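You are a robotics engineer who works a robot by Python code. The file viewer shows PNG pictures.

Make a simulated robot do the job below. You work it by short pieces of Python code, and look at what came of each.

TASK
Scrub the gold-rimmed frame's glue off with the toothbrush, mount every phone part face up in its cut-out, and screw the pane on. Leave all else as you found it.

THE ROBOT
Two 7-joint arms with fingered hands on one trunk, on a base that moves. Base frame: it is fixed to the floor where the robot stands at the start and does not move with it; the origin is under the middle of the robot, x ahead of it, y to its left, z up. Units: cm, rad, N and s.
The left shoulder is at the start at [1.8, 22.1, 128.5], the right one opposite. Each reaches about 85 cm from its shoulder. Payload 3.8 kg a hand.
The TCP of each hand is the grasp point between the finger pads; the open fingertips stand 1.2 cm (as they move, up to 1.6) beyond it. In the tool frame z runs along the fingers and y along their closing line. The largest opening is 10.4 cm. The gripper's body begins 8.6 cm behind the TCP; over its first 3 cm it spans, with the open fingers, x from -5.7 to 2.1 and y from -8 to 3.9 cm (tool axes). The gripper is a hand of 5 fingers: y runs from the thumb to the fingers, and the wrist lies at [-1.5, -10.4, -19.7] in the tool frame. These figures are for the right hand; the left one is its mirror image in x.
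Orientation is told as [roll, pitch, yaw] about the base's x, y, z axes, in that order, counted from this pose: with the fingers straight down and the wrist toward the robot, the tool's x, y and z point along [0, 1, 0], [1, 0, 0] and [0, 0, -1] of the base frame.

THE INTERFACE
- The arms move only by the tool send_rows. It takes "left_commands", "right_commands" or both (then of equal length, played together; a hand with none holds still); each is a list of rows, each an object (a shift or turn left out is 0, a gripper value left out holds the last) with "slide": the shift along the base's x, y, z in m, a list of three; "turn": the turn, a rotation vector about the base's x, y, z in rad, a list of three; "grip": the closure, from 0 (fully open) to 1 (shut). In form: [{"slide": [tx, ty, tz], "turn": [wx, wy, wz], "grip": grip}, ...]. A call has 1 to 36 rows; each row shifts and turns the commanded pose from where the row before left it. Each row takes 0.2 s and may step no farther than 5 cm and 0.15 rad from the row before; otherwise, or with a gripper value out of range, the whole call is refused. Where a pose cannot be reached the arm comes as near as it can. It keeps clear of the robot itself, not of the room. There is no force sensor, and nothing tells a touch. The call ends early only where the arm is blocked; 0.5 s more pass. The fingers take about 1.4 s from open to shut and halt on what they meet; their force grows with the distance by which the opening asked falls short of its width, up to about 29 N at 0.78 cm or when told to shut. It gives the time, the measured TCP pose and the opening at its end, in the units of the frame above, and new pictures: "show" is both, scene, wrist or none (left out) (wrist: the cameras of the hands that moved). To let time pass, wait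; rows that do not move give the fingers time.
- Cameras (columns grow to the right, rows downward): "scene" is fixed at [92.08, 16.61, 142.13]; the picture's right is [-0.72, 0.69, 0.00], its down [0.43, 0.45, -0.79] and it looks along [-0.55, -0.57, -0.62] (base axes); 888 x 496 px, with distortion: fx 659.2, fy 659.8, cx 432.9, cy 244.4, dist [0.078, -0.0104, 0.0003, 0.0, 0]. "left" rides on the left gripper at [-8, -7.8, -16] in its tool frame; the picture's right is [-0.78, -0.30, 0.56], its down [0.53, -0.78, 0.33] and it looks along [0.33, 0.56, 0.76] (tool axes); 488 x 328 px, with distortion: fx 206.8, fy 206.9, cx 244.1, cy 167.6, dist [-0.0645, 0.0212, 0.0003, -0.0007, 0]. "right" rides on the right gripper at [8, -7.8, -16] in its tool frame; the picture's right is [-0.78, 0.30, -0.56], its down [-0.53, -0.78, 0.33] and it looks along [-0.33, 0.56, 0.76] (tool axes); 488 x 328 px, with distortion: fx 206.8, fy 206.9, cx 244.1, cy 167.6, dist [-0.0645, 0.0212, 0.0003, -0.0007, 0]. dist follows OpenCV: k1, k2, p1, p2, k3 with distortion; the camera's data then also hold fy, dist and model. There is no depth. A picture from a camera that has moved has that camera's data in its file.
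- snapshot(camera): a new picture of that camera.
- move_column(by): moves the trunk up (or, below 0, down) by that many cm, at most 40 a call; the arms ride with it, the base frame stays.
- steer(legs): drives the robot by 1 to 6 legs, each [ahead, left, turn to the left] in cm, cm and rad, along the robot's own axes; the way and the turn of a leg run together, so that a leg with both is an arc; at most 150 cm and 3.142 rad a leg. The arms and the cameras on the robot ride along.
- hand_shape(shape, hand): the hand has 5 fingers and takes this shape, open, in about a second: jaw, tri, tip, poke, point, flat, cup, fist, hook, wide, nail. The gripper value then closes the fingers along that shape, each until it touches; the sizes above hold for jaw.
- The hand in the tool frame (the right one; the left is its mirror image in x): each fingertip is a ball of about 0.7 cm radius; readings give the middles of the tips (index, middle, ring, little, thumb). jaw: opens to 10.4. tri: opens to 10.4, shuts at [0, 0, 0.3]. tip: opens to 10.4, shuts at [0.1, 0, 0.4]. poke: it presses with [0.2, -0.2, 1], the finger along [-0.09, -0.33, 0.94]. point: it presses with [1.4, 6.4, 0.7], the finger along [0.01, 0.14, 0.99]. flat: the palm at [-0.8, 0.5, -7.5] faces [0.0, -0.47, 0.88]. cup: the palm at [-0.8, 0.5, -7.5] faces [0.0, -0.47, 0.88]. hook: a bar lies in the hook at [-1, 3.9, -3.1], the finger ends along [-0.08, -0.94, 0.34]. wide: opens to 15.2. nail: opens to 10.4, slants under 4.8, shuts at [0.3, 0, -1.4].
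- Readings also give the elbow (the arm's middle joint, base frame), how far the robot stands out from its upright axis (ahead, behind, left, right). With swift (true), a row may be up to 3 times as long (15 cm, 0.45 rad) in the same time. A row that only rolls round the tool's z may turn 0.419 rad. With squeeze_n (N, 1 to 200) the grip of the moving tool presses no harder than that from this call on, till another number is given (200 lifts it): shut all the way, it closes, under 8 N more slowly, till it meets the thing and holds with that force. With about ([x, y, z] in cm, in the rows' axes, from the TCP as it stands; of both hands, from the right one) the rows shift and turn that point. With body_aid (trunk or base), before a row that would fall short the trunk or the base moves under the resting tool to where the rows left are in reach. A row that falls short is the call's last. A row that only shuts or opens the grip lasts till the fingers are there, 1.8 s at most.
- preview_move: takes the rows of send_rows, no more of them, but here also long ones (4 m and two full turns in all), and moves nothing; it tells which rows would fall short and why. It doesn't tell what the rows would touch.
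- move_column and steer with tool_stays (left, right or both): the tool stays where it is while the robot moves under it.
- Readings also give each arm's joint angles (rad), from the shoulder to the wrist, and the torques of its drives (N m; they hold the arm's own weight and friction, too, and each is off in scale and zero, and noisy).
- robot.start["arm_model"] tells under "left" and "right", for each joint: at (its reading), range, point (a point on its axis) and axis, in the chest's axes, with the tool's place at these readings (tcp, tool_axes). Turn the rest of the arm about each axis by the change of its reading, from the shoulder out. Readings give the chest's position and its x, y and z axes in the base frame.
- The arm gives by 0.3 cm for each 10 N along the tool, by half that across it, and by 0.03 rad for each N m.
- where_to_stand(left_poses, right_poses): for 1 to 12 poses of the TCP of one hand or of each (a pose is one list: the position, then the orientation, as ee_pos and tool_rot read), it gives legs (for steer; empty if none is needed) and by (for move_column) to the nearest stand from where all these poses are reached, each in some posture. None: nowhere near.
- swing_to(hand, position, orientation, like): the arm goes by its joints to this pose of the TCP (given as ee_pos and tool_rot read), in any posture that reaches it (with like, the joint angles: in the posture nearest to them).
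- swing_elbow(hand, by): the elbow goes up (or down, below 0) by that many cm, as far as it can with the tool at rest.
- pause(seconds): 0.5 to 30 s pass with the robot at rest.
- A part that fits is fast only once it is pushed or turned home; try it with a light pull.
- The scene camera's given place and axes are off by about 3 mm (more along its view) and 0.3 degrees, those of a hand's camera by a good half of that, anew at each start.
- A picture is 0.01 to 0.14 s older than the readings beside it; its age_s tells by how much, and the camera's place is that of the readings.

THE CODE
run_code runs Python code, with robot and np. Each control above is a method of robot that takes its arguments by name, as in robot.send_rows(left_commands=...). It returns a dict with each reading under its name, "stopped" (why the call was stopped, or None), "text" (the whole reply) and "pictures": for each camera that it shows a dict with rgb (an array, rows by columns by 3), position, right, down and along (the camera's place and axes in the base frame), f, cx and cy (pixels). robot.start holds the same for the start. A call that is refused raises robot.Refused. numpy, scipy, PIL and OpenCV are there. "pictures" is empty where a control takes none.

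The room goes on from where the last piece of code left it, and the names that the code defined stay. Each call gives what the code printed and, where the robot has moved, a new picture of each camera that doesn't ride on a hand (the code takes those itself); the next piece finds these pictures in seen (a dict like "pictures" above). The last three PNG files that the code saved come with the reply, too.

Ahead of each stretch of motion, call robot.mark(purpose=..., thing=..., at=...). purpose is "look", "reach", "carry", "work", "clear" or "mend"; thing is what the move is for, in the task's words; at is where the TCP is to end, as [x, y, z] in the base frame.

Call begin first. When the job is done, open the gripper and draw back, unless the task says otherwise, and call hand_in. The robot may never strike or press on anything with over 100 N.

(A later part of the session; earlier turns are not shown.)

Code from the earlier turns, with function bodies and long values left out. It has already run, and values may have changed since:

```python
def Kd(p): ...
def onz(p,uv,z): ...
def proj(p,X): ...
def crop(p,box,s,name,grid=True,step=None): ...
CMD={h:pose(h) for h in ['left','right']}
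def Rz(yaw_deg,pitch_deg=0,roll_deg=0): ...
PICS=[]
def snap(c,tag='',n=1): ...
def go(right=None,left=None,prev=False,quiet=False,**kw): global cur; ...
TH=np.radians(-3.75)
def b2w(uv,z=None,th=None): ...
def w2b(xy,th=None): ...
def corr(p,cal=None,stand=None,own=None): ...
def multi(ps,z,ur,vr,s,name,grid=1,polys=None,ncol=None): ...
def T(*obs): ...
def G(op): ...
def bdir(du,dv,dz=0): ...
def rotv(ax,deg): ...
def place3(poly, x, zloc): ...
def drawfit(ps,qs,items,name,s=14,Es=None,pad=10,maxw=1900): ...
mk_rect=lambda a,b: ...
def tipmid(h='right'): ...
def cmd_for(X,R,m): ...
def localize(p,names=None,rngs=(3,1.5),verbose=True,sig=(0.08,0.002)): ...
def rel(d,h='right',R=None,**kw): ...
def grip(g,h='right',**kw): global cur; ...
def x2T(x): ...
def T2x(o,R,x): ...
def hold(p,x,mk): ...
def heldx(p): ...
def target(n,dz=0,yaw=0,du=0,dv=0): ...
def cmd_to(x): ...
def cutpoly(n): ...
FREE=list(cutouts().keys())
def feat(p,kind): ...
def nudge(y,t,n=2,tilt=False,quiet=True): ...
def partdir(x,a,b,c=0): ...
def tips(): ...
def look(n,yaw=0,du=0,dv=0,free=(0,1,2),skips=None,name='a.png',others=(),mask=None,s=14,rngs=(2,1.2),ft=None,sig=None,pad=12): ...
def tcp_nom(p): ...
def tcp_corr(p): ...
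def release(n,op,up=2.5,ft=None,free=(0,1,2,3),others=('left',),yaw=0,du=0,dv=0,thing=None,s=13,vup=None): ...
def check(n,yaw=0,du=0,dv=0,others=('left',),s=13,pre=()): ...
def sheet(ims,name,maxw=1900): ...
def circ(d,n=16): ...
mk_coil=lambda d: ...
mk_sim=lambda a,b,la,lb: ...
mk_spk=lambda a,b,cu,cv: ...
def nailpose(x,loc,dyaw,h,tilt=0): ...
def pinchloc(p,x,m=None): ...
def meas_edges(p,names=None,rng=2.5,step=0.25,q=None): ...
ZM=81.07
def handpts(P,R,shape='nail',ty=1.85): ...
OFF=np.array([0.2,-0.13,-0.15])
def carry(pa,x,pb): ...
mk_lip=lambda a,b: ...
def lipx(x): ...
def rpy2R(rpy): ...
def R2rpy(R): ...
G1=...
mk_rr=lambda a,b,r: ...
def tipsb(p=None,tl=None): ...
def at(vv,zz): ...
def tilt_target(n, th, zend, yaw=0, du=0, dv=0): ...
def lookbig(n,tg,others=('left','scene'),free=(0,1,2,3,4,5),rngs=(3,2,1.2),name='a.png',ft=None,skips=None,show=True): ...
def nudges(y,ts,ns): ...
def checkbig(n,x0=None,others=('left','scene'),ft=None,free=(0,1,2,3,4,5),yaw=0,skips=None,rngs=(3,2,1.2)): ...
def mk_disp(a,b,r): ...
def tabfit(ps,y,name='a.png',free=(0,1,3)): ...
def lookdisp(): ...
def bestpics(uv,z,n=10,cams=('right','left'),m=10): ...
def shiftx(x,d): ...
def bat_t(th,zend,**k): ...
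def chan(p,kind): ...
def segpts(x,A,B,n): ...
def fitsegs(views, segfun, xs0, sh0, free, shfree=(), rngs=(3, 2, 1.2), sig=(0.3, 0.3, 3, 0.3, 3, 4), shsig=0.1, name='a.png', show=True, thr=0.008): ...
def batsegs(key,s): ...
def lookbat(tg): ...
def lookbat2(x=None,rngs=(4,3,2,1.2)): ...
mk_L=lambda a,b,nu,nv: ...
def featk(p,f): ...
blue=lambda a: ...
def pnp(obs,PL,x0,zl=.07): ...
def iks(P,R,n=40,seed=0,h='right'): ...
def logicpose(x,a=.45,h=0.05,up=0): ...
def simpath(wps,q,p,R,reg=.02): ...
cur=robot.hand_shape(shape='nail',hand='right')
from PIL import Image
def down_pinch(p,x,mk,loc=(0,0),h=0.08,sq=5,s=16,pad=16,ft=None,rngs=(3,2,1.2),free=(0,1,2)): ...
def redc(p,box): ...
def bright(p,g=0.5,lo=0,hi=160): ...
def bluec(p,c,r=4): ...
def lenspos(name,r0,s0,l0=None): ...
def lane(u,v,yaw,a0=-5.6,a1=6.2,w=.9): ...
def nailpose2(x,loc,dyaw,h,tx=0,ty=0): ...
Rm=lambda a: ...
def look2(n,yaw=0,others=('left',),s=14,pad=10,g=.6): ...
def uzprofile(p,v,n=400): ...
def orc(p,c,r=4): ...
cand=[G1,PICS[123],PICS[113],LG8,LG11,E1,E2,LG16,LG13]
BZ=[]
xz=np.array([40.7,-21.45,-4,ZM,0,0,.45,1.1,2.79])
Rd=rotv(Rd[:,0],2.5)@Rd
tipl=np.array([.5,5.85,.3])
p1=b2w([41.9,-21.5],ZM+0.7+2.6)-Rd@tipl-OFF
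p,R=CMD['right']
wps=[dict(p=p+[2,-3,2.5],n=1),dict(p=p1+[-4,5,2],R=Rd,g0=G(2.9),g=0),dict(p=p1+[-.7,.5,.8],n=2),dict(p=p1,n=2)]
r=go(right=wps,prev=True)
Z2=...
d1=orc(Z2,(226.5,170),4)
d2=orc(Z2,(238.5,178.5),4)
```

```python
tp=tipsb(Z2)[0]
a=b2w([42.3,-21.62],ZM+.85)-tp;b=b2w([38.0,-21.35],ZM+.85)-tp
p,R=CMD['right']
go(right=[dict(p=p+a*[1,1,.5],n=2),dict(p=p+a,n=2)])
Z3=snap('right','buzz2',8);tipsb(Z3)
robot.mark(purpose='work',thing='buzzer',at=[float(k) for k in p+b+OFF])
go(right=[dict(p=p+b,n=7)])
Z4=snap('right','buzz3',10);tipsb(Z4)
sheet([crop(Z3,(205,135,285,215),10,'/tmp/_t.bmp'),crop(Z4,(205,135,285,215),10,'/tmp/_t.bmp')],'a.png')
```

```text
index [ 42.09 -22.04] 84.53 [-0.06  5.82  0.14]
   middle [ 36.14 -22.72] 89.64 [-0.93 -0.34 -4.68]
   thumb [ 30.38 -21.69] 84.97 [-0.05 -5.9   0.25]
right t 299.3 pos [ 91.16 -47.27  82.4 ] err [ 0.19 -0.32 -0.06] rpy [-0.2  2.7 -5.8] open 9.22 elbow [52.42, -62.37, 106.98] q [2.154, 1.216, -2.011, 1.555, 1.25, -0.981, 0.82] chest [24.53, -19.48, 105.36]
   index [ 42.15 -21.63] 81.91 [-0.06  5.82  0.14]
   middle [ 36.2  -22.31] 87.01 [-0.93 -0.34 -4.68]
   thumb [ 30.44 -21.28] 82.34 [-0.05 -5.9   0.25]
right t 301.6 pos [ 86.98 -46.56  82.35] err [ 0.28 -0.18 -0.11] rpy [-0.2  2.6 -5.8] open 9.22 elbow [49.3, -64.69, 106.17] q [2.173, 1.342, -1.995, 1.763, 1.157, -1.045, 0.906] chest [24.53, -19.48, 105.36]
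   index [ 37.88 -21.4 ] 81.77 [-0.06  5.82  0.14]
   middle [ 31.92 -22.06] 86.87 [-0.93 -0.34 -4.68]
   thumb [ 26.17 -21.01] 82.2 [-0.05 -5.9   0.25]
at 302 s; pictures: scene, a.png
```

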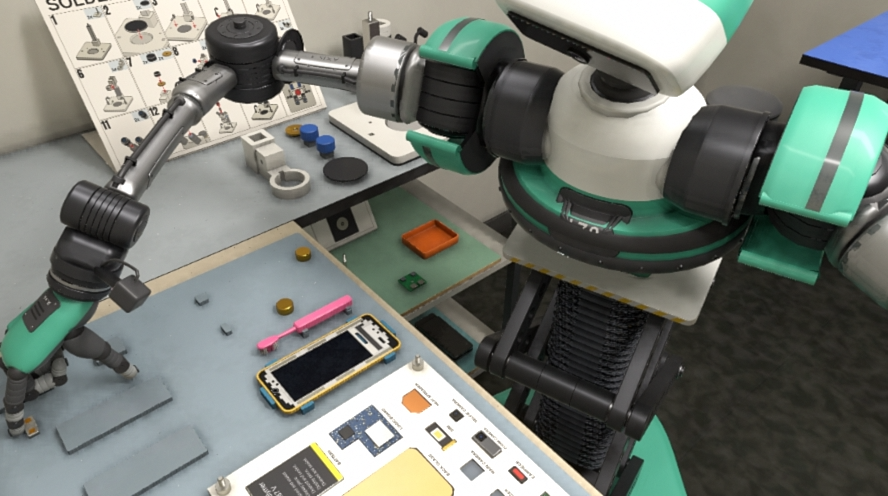

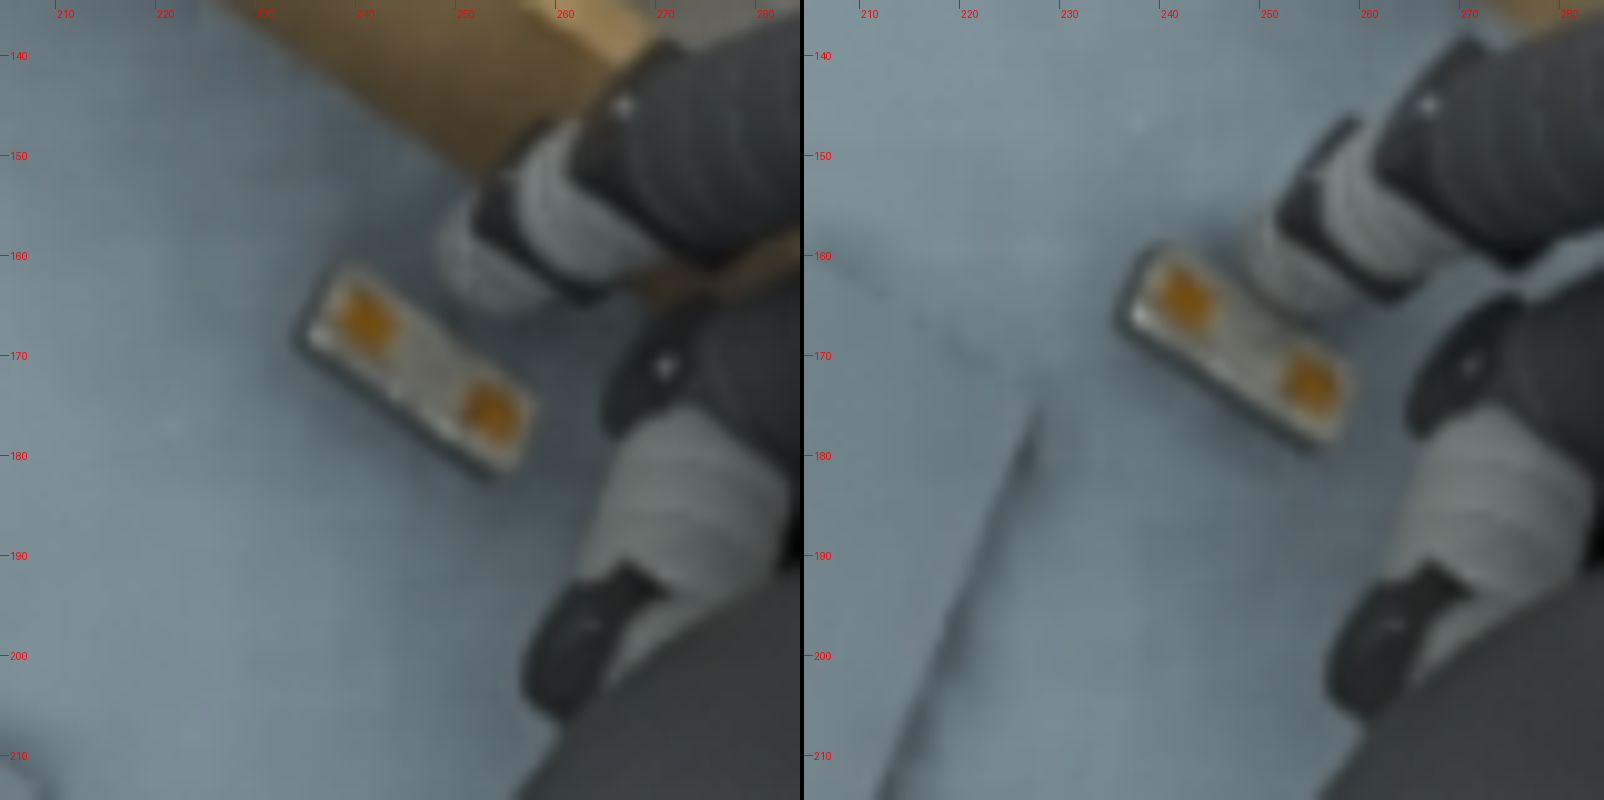

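```python
def buzzpose(p,x,dz=.46,r=4):
    c=proj(corr(p),place3(np.array([[0,.865],[0,-.865]]),x,dz)[0]);d=np.array([orc(p,k,r) for k in c]);d=np.array([orc(p,k,r) for k in d])
    b=w2b(onz(corr(p),d,x[3]+dz));y=x.copy();y[:2]=b.mean(0);e=b[0]-b[1];y[2]=np.degrees(np.arctan2(-e[0],e[1]));print('buzz',np.round(y[:3],3),'len',round(np.linalg.norm(e),3),np.round(d,1).tolist());return y
x=xz.copy();x[:2]=[36.85,-21.3]
xz1=buzzpose(Z4,x)
p1,R1=nailpose(xz1,(0,0),0,1.3)
robot.mark(purpose='reach',thing='buzzer',at=[float(a) for a in p1+OFF-[0,0,1.2]])
p,R=CMD['right'];print(p,p1)
go(right=[dict(p=p+[.3,0,.7],n=1),dict(p=p1+[0,0,.6],R=R1,n=6,g0=0,g=G(2.1)),dict(p=p1,n=1)])
grip(G(2.1))
Z5=snap('right','buzz4',10);localize(Z5,FREE)
xz2=buzzpose(Z5,xz1);print(pinchloc(Z5,xz2));tips()
drawfit([Z5],[corr(Z5)],[(mk_rect(1.1,2.79),.45,xz2)],'a.png',14,pad=16)
```

```text
buzz [ 36.702 -21.318  -1.122] len 1.727 [[242.8, 164.5], [255.3, 173.1]]
[ 86.696 -46.377  82.462] [ 91.474 -47.079  81.78 ]
right t 304.4 pos [ 91.69 -47.21  81.82] err [ 0.22 -0.13  0.04] rpy [-0.1  0.3 -5.1] open 2.68 elbow [52.21, -62.83, 106.42] q [2.136, 1.223, -2.021, 1.564, 1.201, -0.923, 0.846] chest [24.5, -19.41, 105.38]
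grip 305.1 open 2.1 [0.31, 1.73, -1.43] [-0.93, -0.34, -4.68] [0.19, -1.9, -1.46] pos [91.68, -47.2, 81.83] None
few edges
buzz [ 36.848 -21.468   2.112] len 1.701 [[227.7, 203.3], [242.4, 211.0]]
[-0.034  0.107  1.475]
tips [0.31, 1.73, -1.43] [0.19, -1.9, -1.46] gap 3.63
at 305 s; pictures: scene, a.png
```

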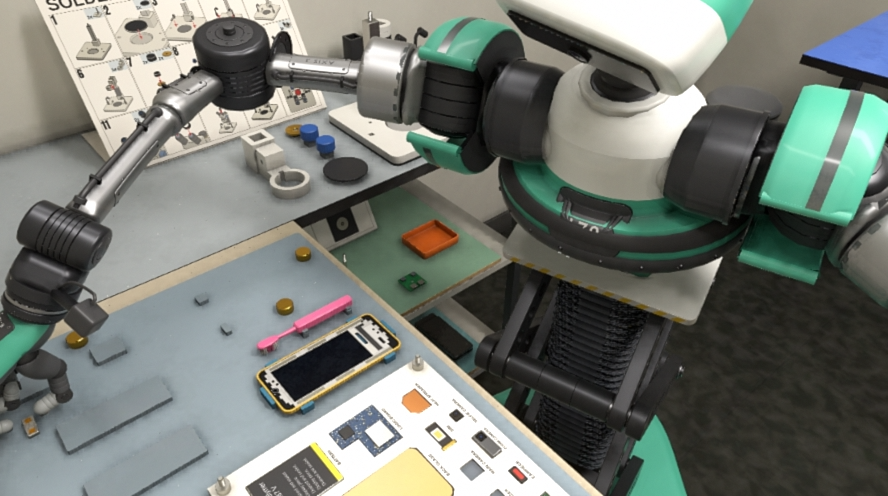

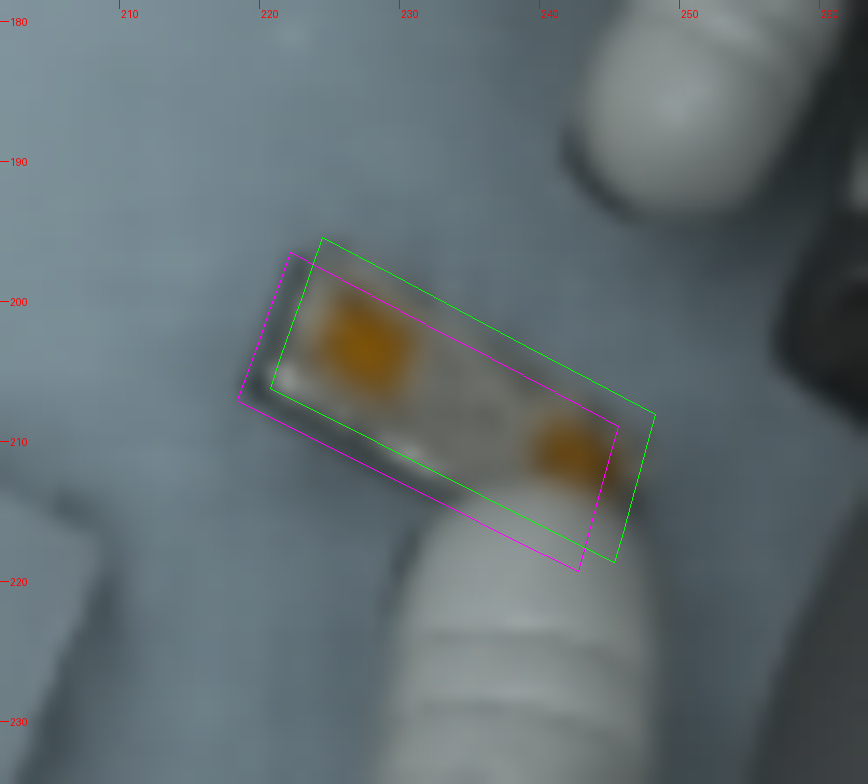

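```python
xz2[:3]=[36.80,-21.48,-1.1]
l=pinchloc(Z5,xz2);d=partdir(xz2,0.05-l[0],-l[1],0)+np.array([0,0,-l[2]+.08])
pp,R=CMD['right']
go(right=[dict(p=pp+d*[1,1,.5],n=1),dict(p=pp+d,n=2)])
grip(1,squeeze_n=5);tips()
Z6=snap('right','buzz pinched',10)
xz3=buzzpose(Z6,xz2);print(pinchloc(Z6,xz3))
drawfit([Z6],[corr(Z6)],[(mk_rect(1.1,2.79),.45,xz3)],'a.png',14,pad=16)
```

```text
right t 306.0 pos [ 91.68 -47.4   80.36] err [ 0.17 -0.2  -0.03] rpy [ 0.1  0.2 -5.1] open 2.1 elbow [52.5, -62.23, 106.45] q [2.107, 1.22, -2.025, 1.553, 1.185, -0.892, 0.86] chest [24.48, -19.41, 105.38]
grip 307.6 open 0.69 [0.34, 0.98, -1.42] [-0.96, -0.47, -5.26] [0.26, -1.3, -1.61] pos [91.67, -47.34, 80.36] None
tips [0.34, 0.98, -1.42] [0.26, -1.3, -1.61] gap 2.28
buzz [ 36.846 -21.446   0.18 ] len 1.761 [[234.0, 199.0], [250.0, 208.3]]
[ 0.047 -0.114 -0.074]
at 308 s; pictures: scene, a.png
```

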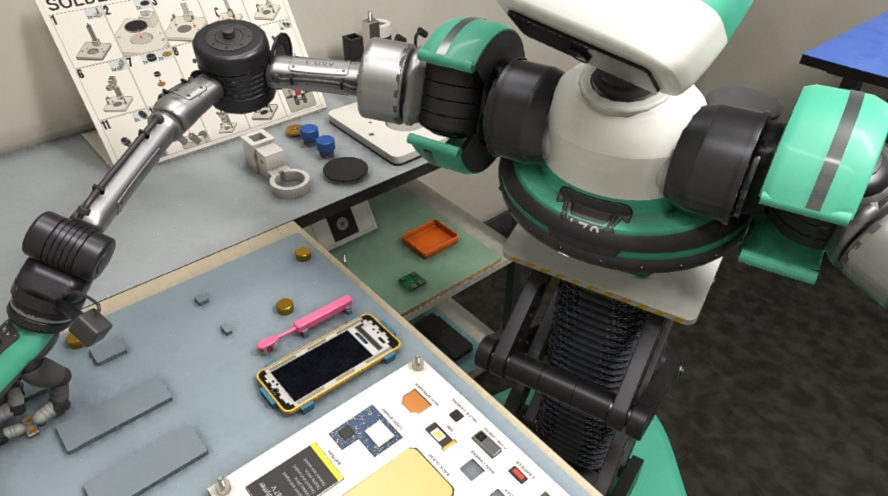

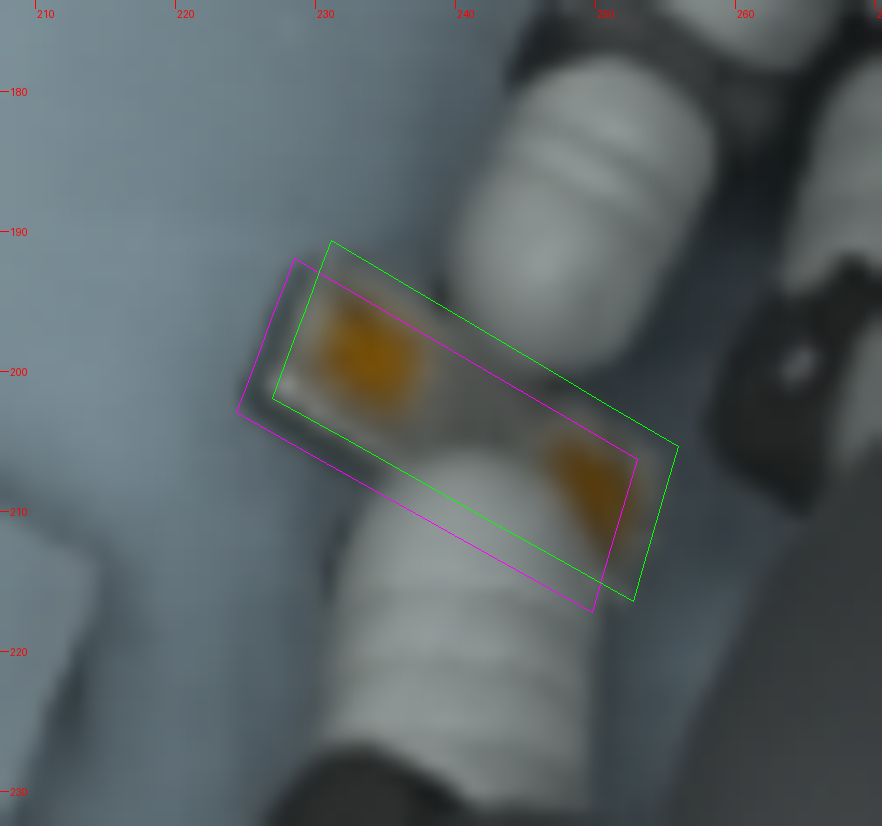

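```python
xz3[:3]=[36.825,-21.43,-1.3]
hold(Z6,xz3,mk_rect)
pt,Rt=cmd_to(target('buzzer',0,0));ph,Rh=cmd_to(target('buzzer',0.7,0))
robot.mark(purpose='carry',thing='buzzer',at=[float(a) for a in pt+OFF])
p,R=CMD['right']
wps=[dict(p=p+[0,0,.8],n=1),dict(p=p+[-.3,0,2.2],n=1),dict(p=p+[-2.5,1.5,4.2],n=1),dict(p=[72,-28,85.3],R=Rh,v=3.6),dict(p=ph+[1.2,-3,2.4],v=3.6),dict(p=ph+[0,0,1.1],R=Rh,n=2),dict(p=ph,R=Rh,n=2)]
r=go(right=wps,prev=True)
if 'every row' in r['text']:
    go(right=wps);tips()
    ps,y=look2('buzzer',g=.8)
```

```text
in tool [ 0.278 -0.152 -0.814]
preview 21 every row is in reach
right fingertips at the last pose, as now bent (base frame): [[63.2, -4.8, 83.8], [61.9, -6.0, 87.6], [61.5, -7.5, 88.4], [61.3, -8.6, 88.9], [61.0, -4.7, 84.0]]
right t 312.2 pos [62.21 -5.1  82.23] err [ 0.14 -0.17 -0.22] rpy [-0.2  0.6 -3.8] open 0.45 elbow [62.17, -36.19, 111.11] q [2.093, 0.208, -1.826, 1.993, 1.169, -1.614, 2.121] chest [24.51, -19.39, 105.37]
tips [0.41, 0.8, -1.3] [0.27, -1.25, -1.43] gap 2.05
loc right 228 res 0.06 [-0.087 -0.005  0.039] [ 0.032  0.091 -0.006]
loc left 227 res 0.09 [ 0.061 -0.057  0.069] [ 0.098 -0.025 -0.019]
carried [ 4.442 18.741  0.187 83.171 -0.236  0.496] to go [-0.118  0.043 -0.187] 0.758
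at 312 s; pictures: scene, a.png
```

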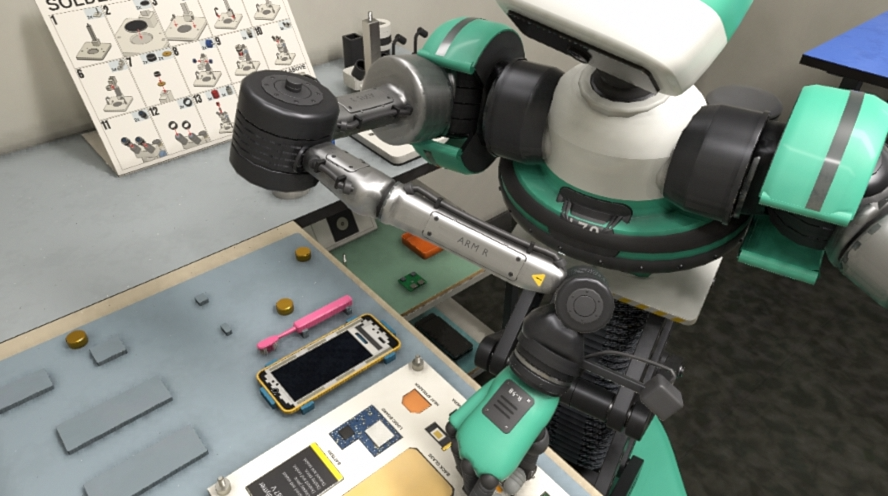

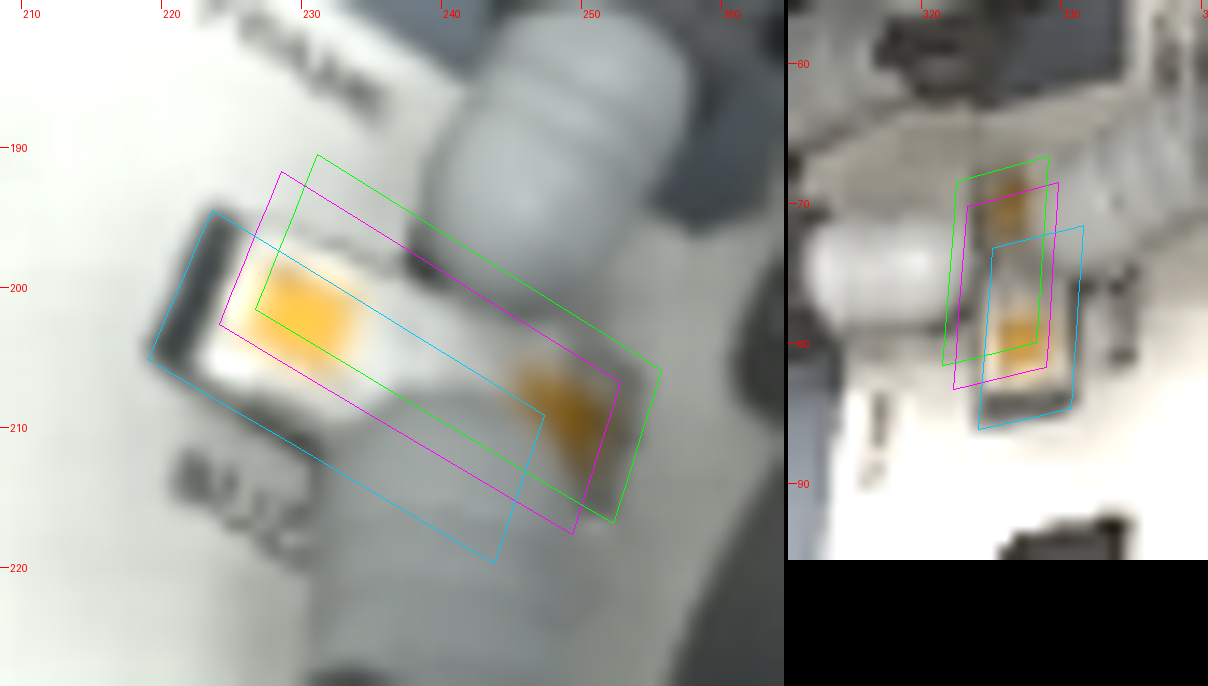

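```python
Z7,ZL7=ps
def orc2(p,c,r=4):
    x0,y0=int(round(c[0])),int(round(c[1]));a=p['rgb'].astype(float)[y0-r:y0+r+1,x0-r:x0+r+1]
    d=(a[...,0]-a[...,2])/(a[...,0]+a[...,2]+20);w=np.clip(d-(d.max()*.5+np.percentile(d,10)*.5),0,None);w=np.minimum(w,w.max()*.6)
    yy,xx=np.mgrid[y0-r:y0+r+1,x0-r:x0+r+1];return np.array([(xx*w).sum(),(yy*w).sum()])/w.sum()
oa=[(Z7,orc2(Z7,(230,202),6)),(ZL7,orc2(ZL7,(327,80),3))];ob=[(Z7,orc2(Z7,(249,209),6)),(ZL7,orc2(ZL7,(326,70),3))]
print([o[1] for o in oa+ob]);A=T(*oa);Bq=T(*ob);print(A,Bq,np.linalg.norm(A[0]-Bq[0]))
sheet([crop(Z7,(214,186,262,224),18,'/tmp/_t.bmp'),crop(ZL7,(314,62,340,92),24,'/tmp/_t.bmp')],'a.png')
```

```text
[array([230.032, 202.322]), array([327.174,  79.948]), array([249.134, 209.152]), array([326.451,  70.22 ])]
(array([62.096, -3.929, 83.113]), array([ 4.224, 19.617]), [0.0, 0.0]) (array([62.104, -5.644, 83.604]), array([ 4.352, 17.907]), [0.04, 0.04]) 1.7840418460628429
at 312 s; pictures: a.png
```

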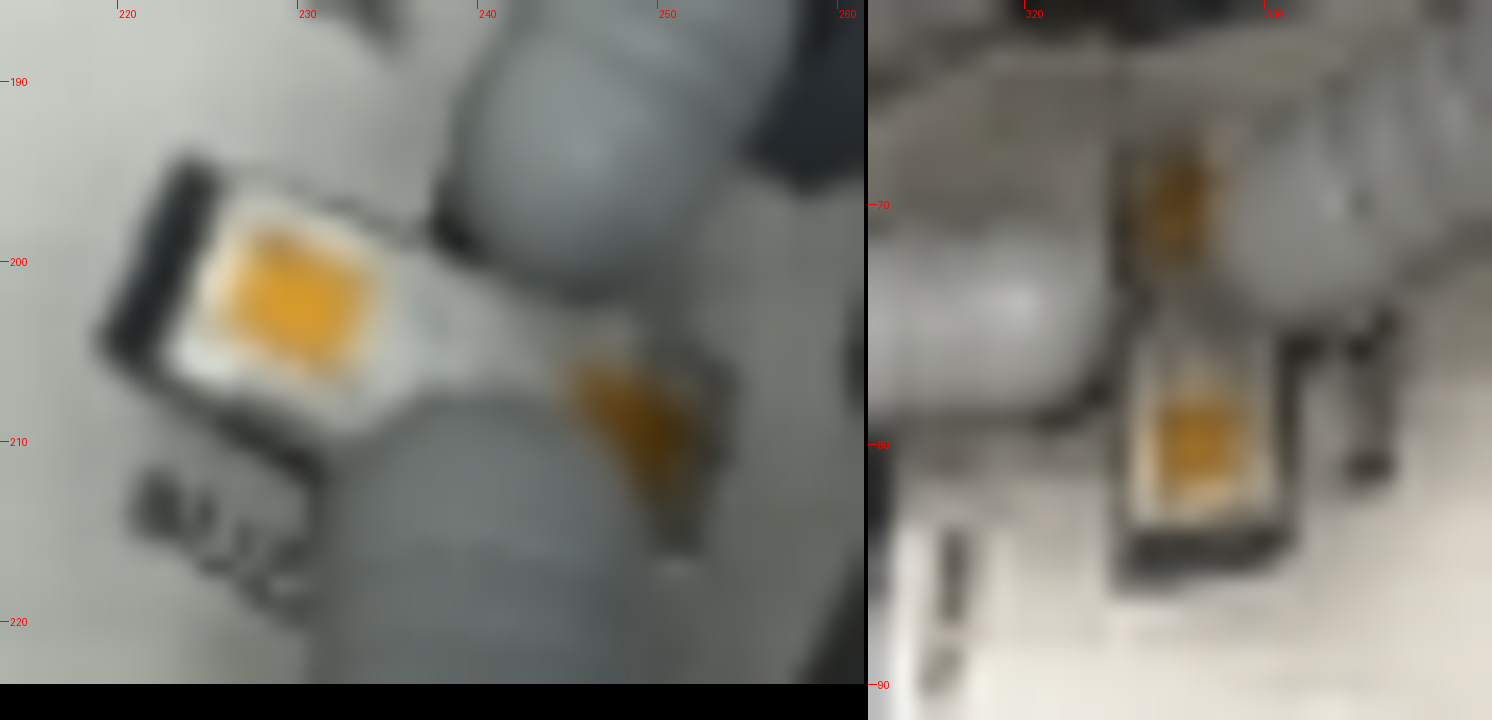

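```python
y=heldx(Z7);y[:6]=[4.25,18.64,1.5,82.91,0,0]
t=y.copy();t[:4]=[4.324,18.745,0,82.88]
nudge(y,t,2)
def buzz2v():
    a=snap('right','bz',10);localize(a,[k for k in FREE if k!='buzzer'],verbose=False);b=snap('left','bz',10);localize(b,[k for k in FREE if k!='buzzer'],verbose=False)
    return a,b
Z8,ZL8=buzz2v()
oa=[(Z8,orc2(Z8,(230,202),6)),(ZL8,orc2(ZL8,(327,80),3))];ob=[(Z8,orc2(Z8,(249,209),6)),(ZL8,orc2(ZL8,(326,70),3))]
print([o[1] for o in oa+ob]);A=T(*oa);Bq=T(*ob);print(A,Bq,np.linalg.norm(A[0]-Bq[0]))
sheet([crop(Z8,(214,186,262,224),18,'/tmp/_t.bmp'),crop(ZL8,(314,62,340,92),24,'/tmp/_t.bmp')],'a.png')
```

```text
[array([230.061, 202.308]), array([327.106,  80.851]), array([249.133, 209.118]), array([326.488,  71.046])]
(array([62.145, -3.898, 82.934]), array([ 4.271, 19.652]), [0.0, 0.0]) (array([62.131, -5.616, 83.438]), array([ 4.378, 17.938]), [0.04, 0.04]) 1.7903802549821526
at 313 s; pictures: scene, a.png
```

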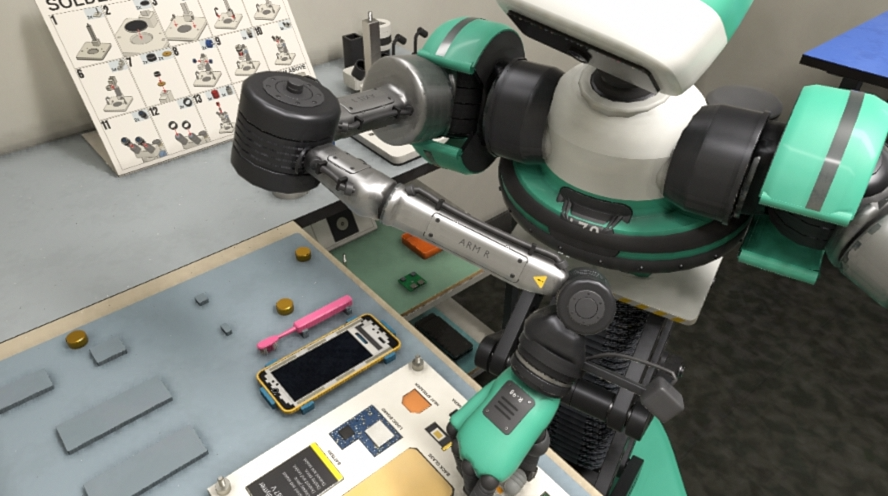

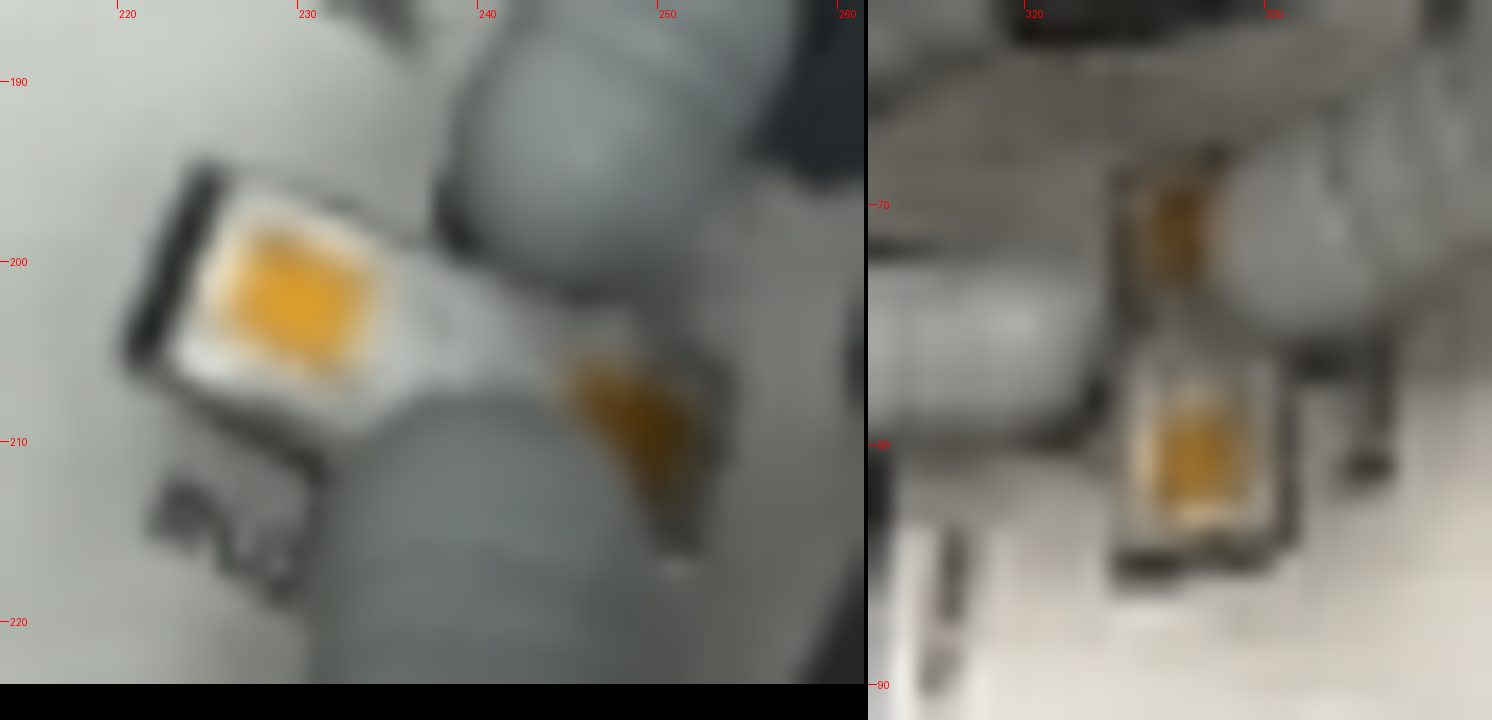

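```python
y[:6]=[4.29,18.67,1.0,82.73,0,0]
t=y.copy();t[:4]=[4.324,18.735,0,82.33]
nudge(y,t,4)
Z9,ZL9=buzz2v()
oa=[(Z9,orc2(Z9,(231,202),6)),(ZL9,orc2(ZL9,(327,82),3))];ob=[(Z9,orc2(Z9,(249,209),6)),(ZL9,orc2(ZL9,(327,73),3))]
print([o[1] for o in oa+ob]);A=T(*oa);Bq=T(*ob);print(A,Bq,np.linalg.norm(A[0]-Bq[0]));tips();print(heldx(Z9)[:4])
sheet([crop(Z9,(214,186,262,224),18,'/tmp/_t.bmp'),crop(ZL9,(314,62,340,92),24,'/tmp/_t.bmp')],'a.png')
```

```text
[array([230.17 , 202.527]), array([327.055,  82.18 ]), array([249.266, 209.147]), array([326.18 ,  72.389])]
(array([62.209, -3.776, 82.788]), array([ 4.326, 19.778]), [0.02, 0.02]) (array([62.22 , -5.534, 83.238]), array([ 4.461, 18.025]), [0.02, 0.02]) 1.815297658404574
tips [0.41, 0.8, -1.3] [0.23, -1.28, -1.45] gap 2.08
[ 4.545 18.9   -2.077 82.842]
at 314 s; pictures: scene, a.png
```

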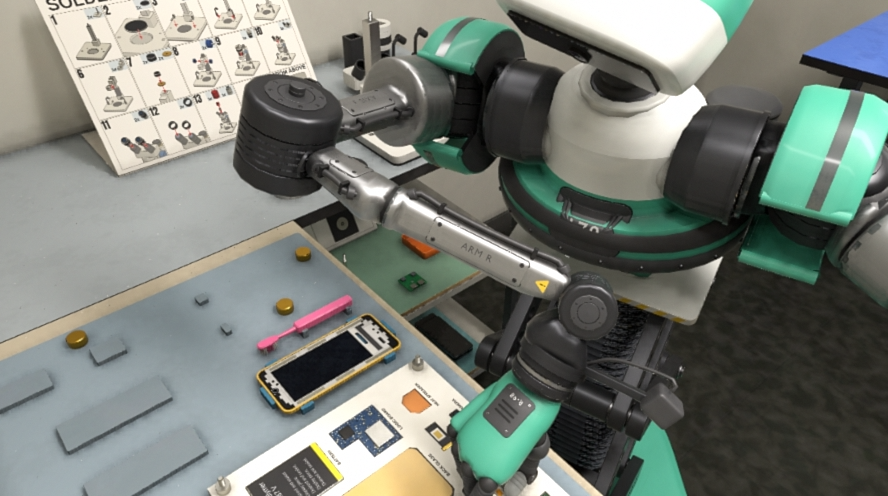

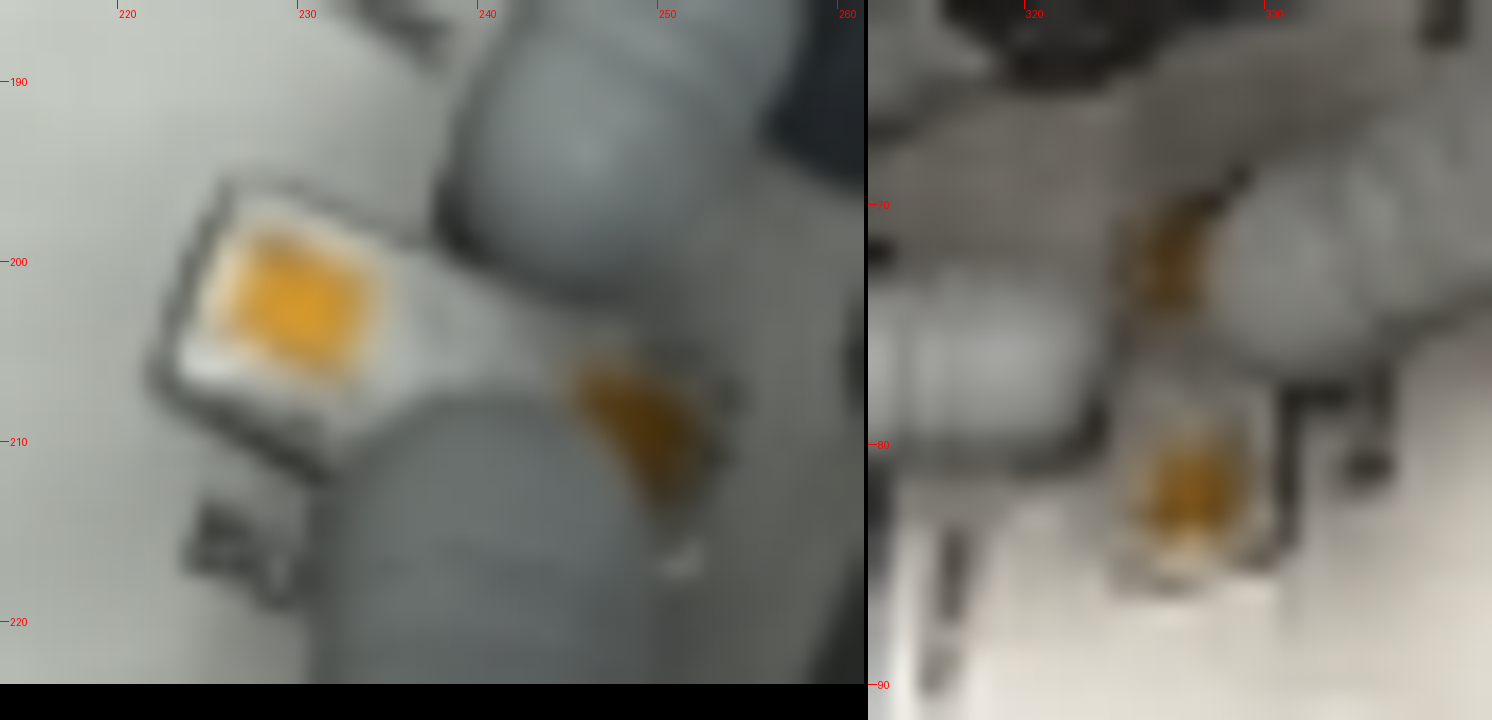

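```python
def buzz_from_disc(A,yaw,tilt):
    x=np.array([0,0,yaw,0,0,0,.45,1.1,2.79],float);x[4]=tilt
    P=place3(np.array([[0,.865]]),x,.46)[0][0];d=A-P;b=w2b(b2w([0,0],0)+d);x[:2]=b;x[3]=d[2];return x
xa=buzz_from_disc(A[0],0,-15);print(xa,place3(np.array([[0,.865],[0,-.865]]),xa,.46)[0])
xb_=buzz_from_disc(A[0],3,-15)
ims=[]
for x in (xa,xb_):
    drawfit([bright(Z9,.8,20,190),bright(ZL9,.8,20,190)],[corr(Z9),corr(ZL9)],[(mk_rect(1.1,2.79),.45,x),(mk_rect(1.23,2.92),0,target('buzzer'))],'/tmp/_u.png',18,pad=5);ims.append(Image.open('/tmp/_u.png').copy())
sheet(ims,'a.png')
```

```text
[  4.326  18.824   0.     82.568 -15.      0.      0.45    1.1     2.79 ] [[62.209 -3.776 82.788]
 [62.092 -5.443 83.236]]
at 314 s; pictures: _u.png, a.png
```

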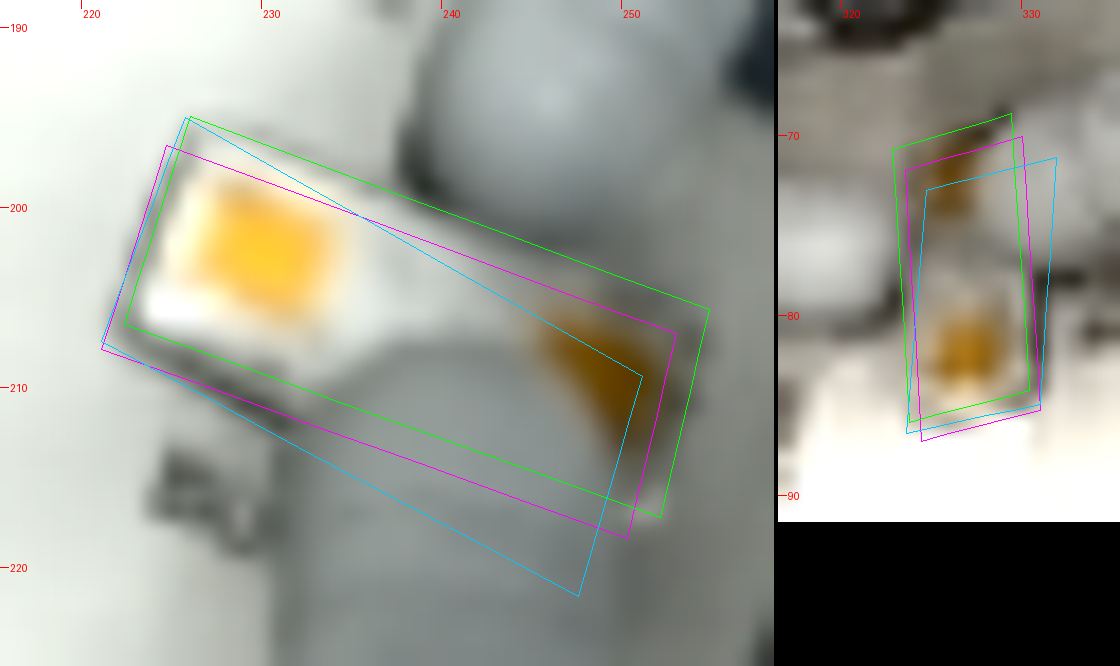

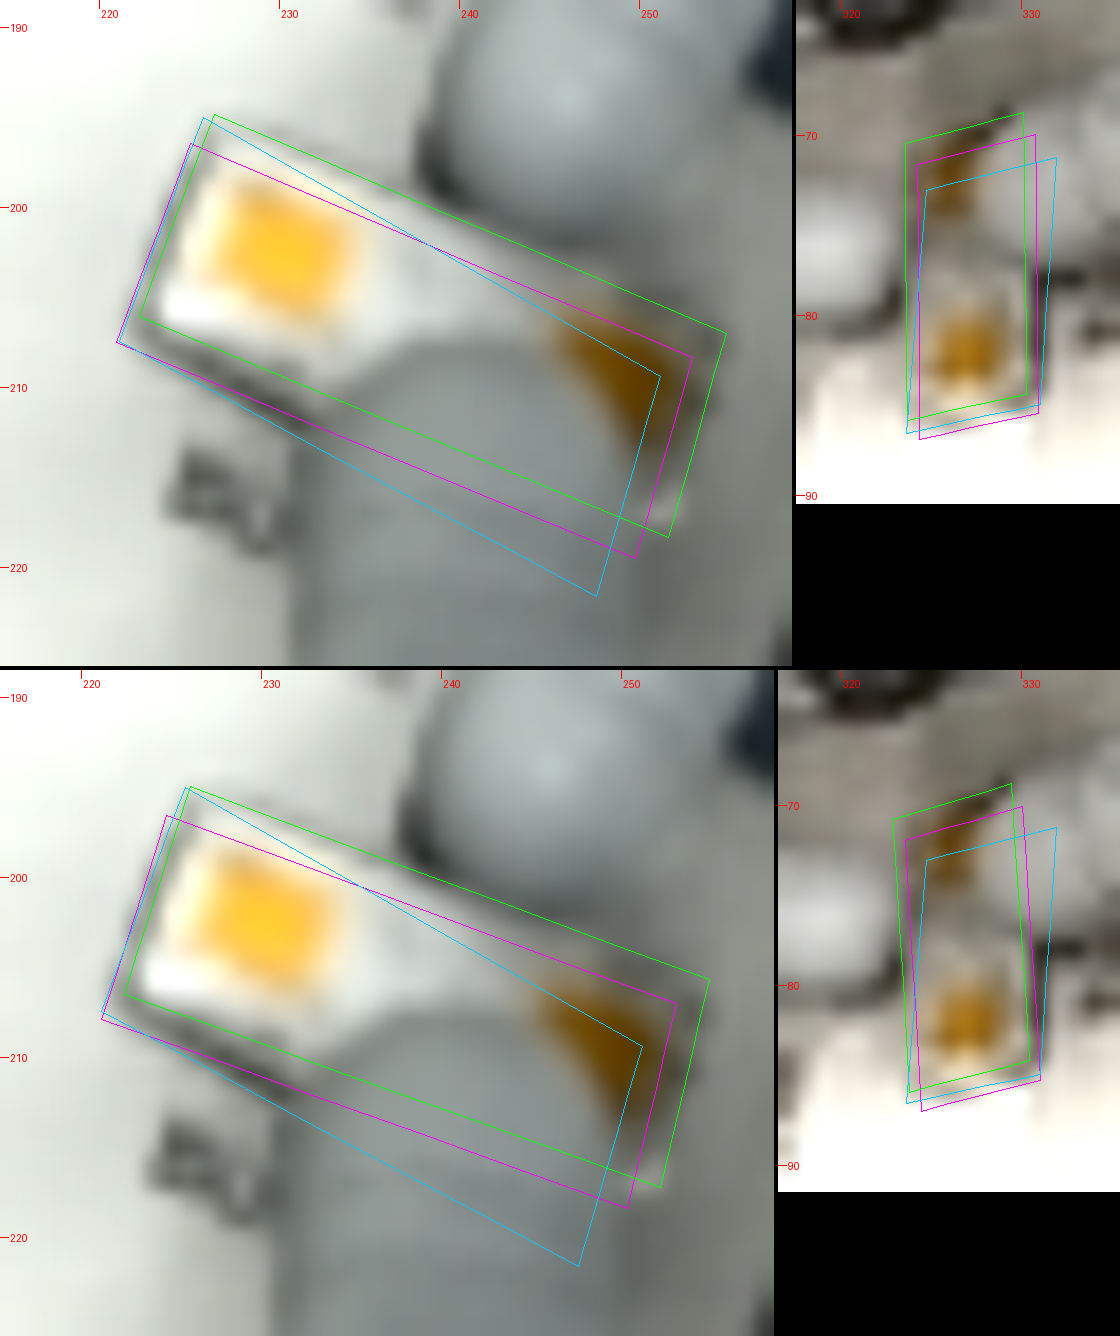

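```python
rel(bdir(-0.01,-0.06,-0.2),n=3)
Z10,ZL10=buzz2v()
oa=[(Z10,orc2(Z10,(231,202),6)),(ZL10,orc2(ZL10,(327,82),3))];ob=[(Z10,orc2(Z10,(249,209),6)),(ZL10,orc2(ZL10,(327,73),3))]
print([o[1] for o in oa+ob]);A=T(*oa);Bq=T(*ob);print(A,Bq,np.linalg.norm(A[0]-Bq[0]));tips();print(heldx(Z10)[:4])
sheet([crop(Z10,(214,186,262,224),18,'/tmp/_t.bmp'),crop(ZL10,(314,62,340,92),24,'/tmp/_t.bmp')],'a.png')
```

```text
right t 314.8 pos [62.44 -4.94 81.66] err [ 0.27 -0.11 -0.16] rpy [-0.1  0.9 -6. ] open 0.53 elbow [62.1, -35.48, 110.24] q [2.077, 0.192, -1.833, 1.974, 1.168, -1.627, 2.152] chest [24.49, -19.45, 105.3]
[array([231.746, 201.949]), array([327.174,  82.149]), array([249.861, 208.559]), array([326.495,  73.216])]
(array([62.199, -3.871, 82.676]), array([ 4.323, 19.683]), [0.01, 0.01]) (array([62.235, -5.619, 82.949]), array([ 4.481, 17.942]), [0.03, 0.03]) 1.7693672011793637
tips [0.41, 0.8, -1.3] [0.23, -1.28, -1.45] gap 2.08
[ 4.505 18.839 -2.025 82.527]
at 315 s; pictures: scene, a.png
```

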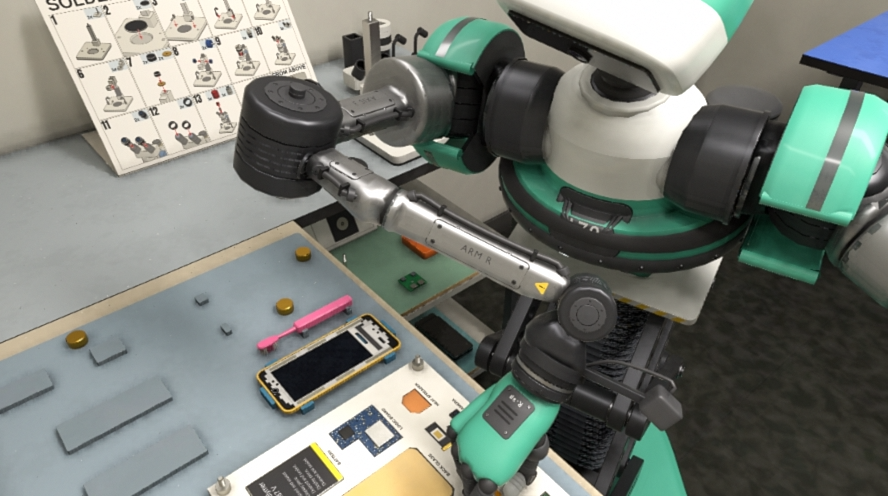

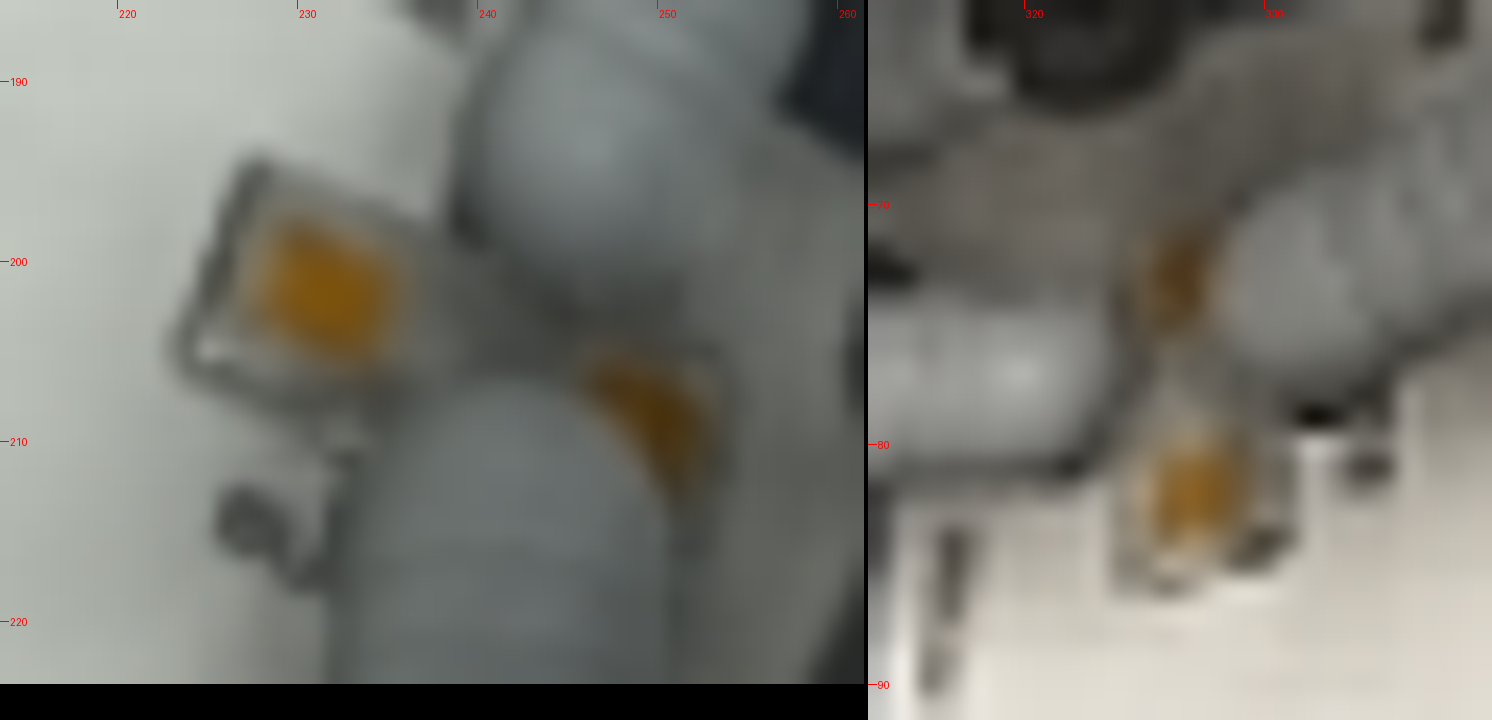

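```python
pc=release('buzzer',1.9,thing='buzzer',others=('left',),s=16)
x=target('buzzer',-.3,0)
for dv in (.865,-.865):
    X=place3(np.array([[0,dv]]),x,.46)[0][0]
    print(T(*[(p,orc2(p,proj(corr(p),X),r)) for p,r in ((pc[1],6),(pc[2],3))]))
```

```text
grip 316.3 open 1.99 [0.27, 1.62, -1.36] [-0.91, -0.36, -4.78] [0.19, -1.76, -1.53] pos [62.49, -5.04, 81.69] None
(array([62.233, -3.921, 82.613]), array([ 4.36 , 19.635]), [0.01, 0.01])
(array([61.997, -5.15 , 83.186]), array([ 4.211, 18.393]), [0.04, 0.04])
at 317 s; pictures: scene, b.png
```

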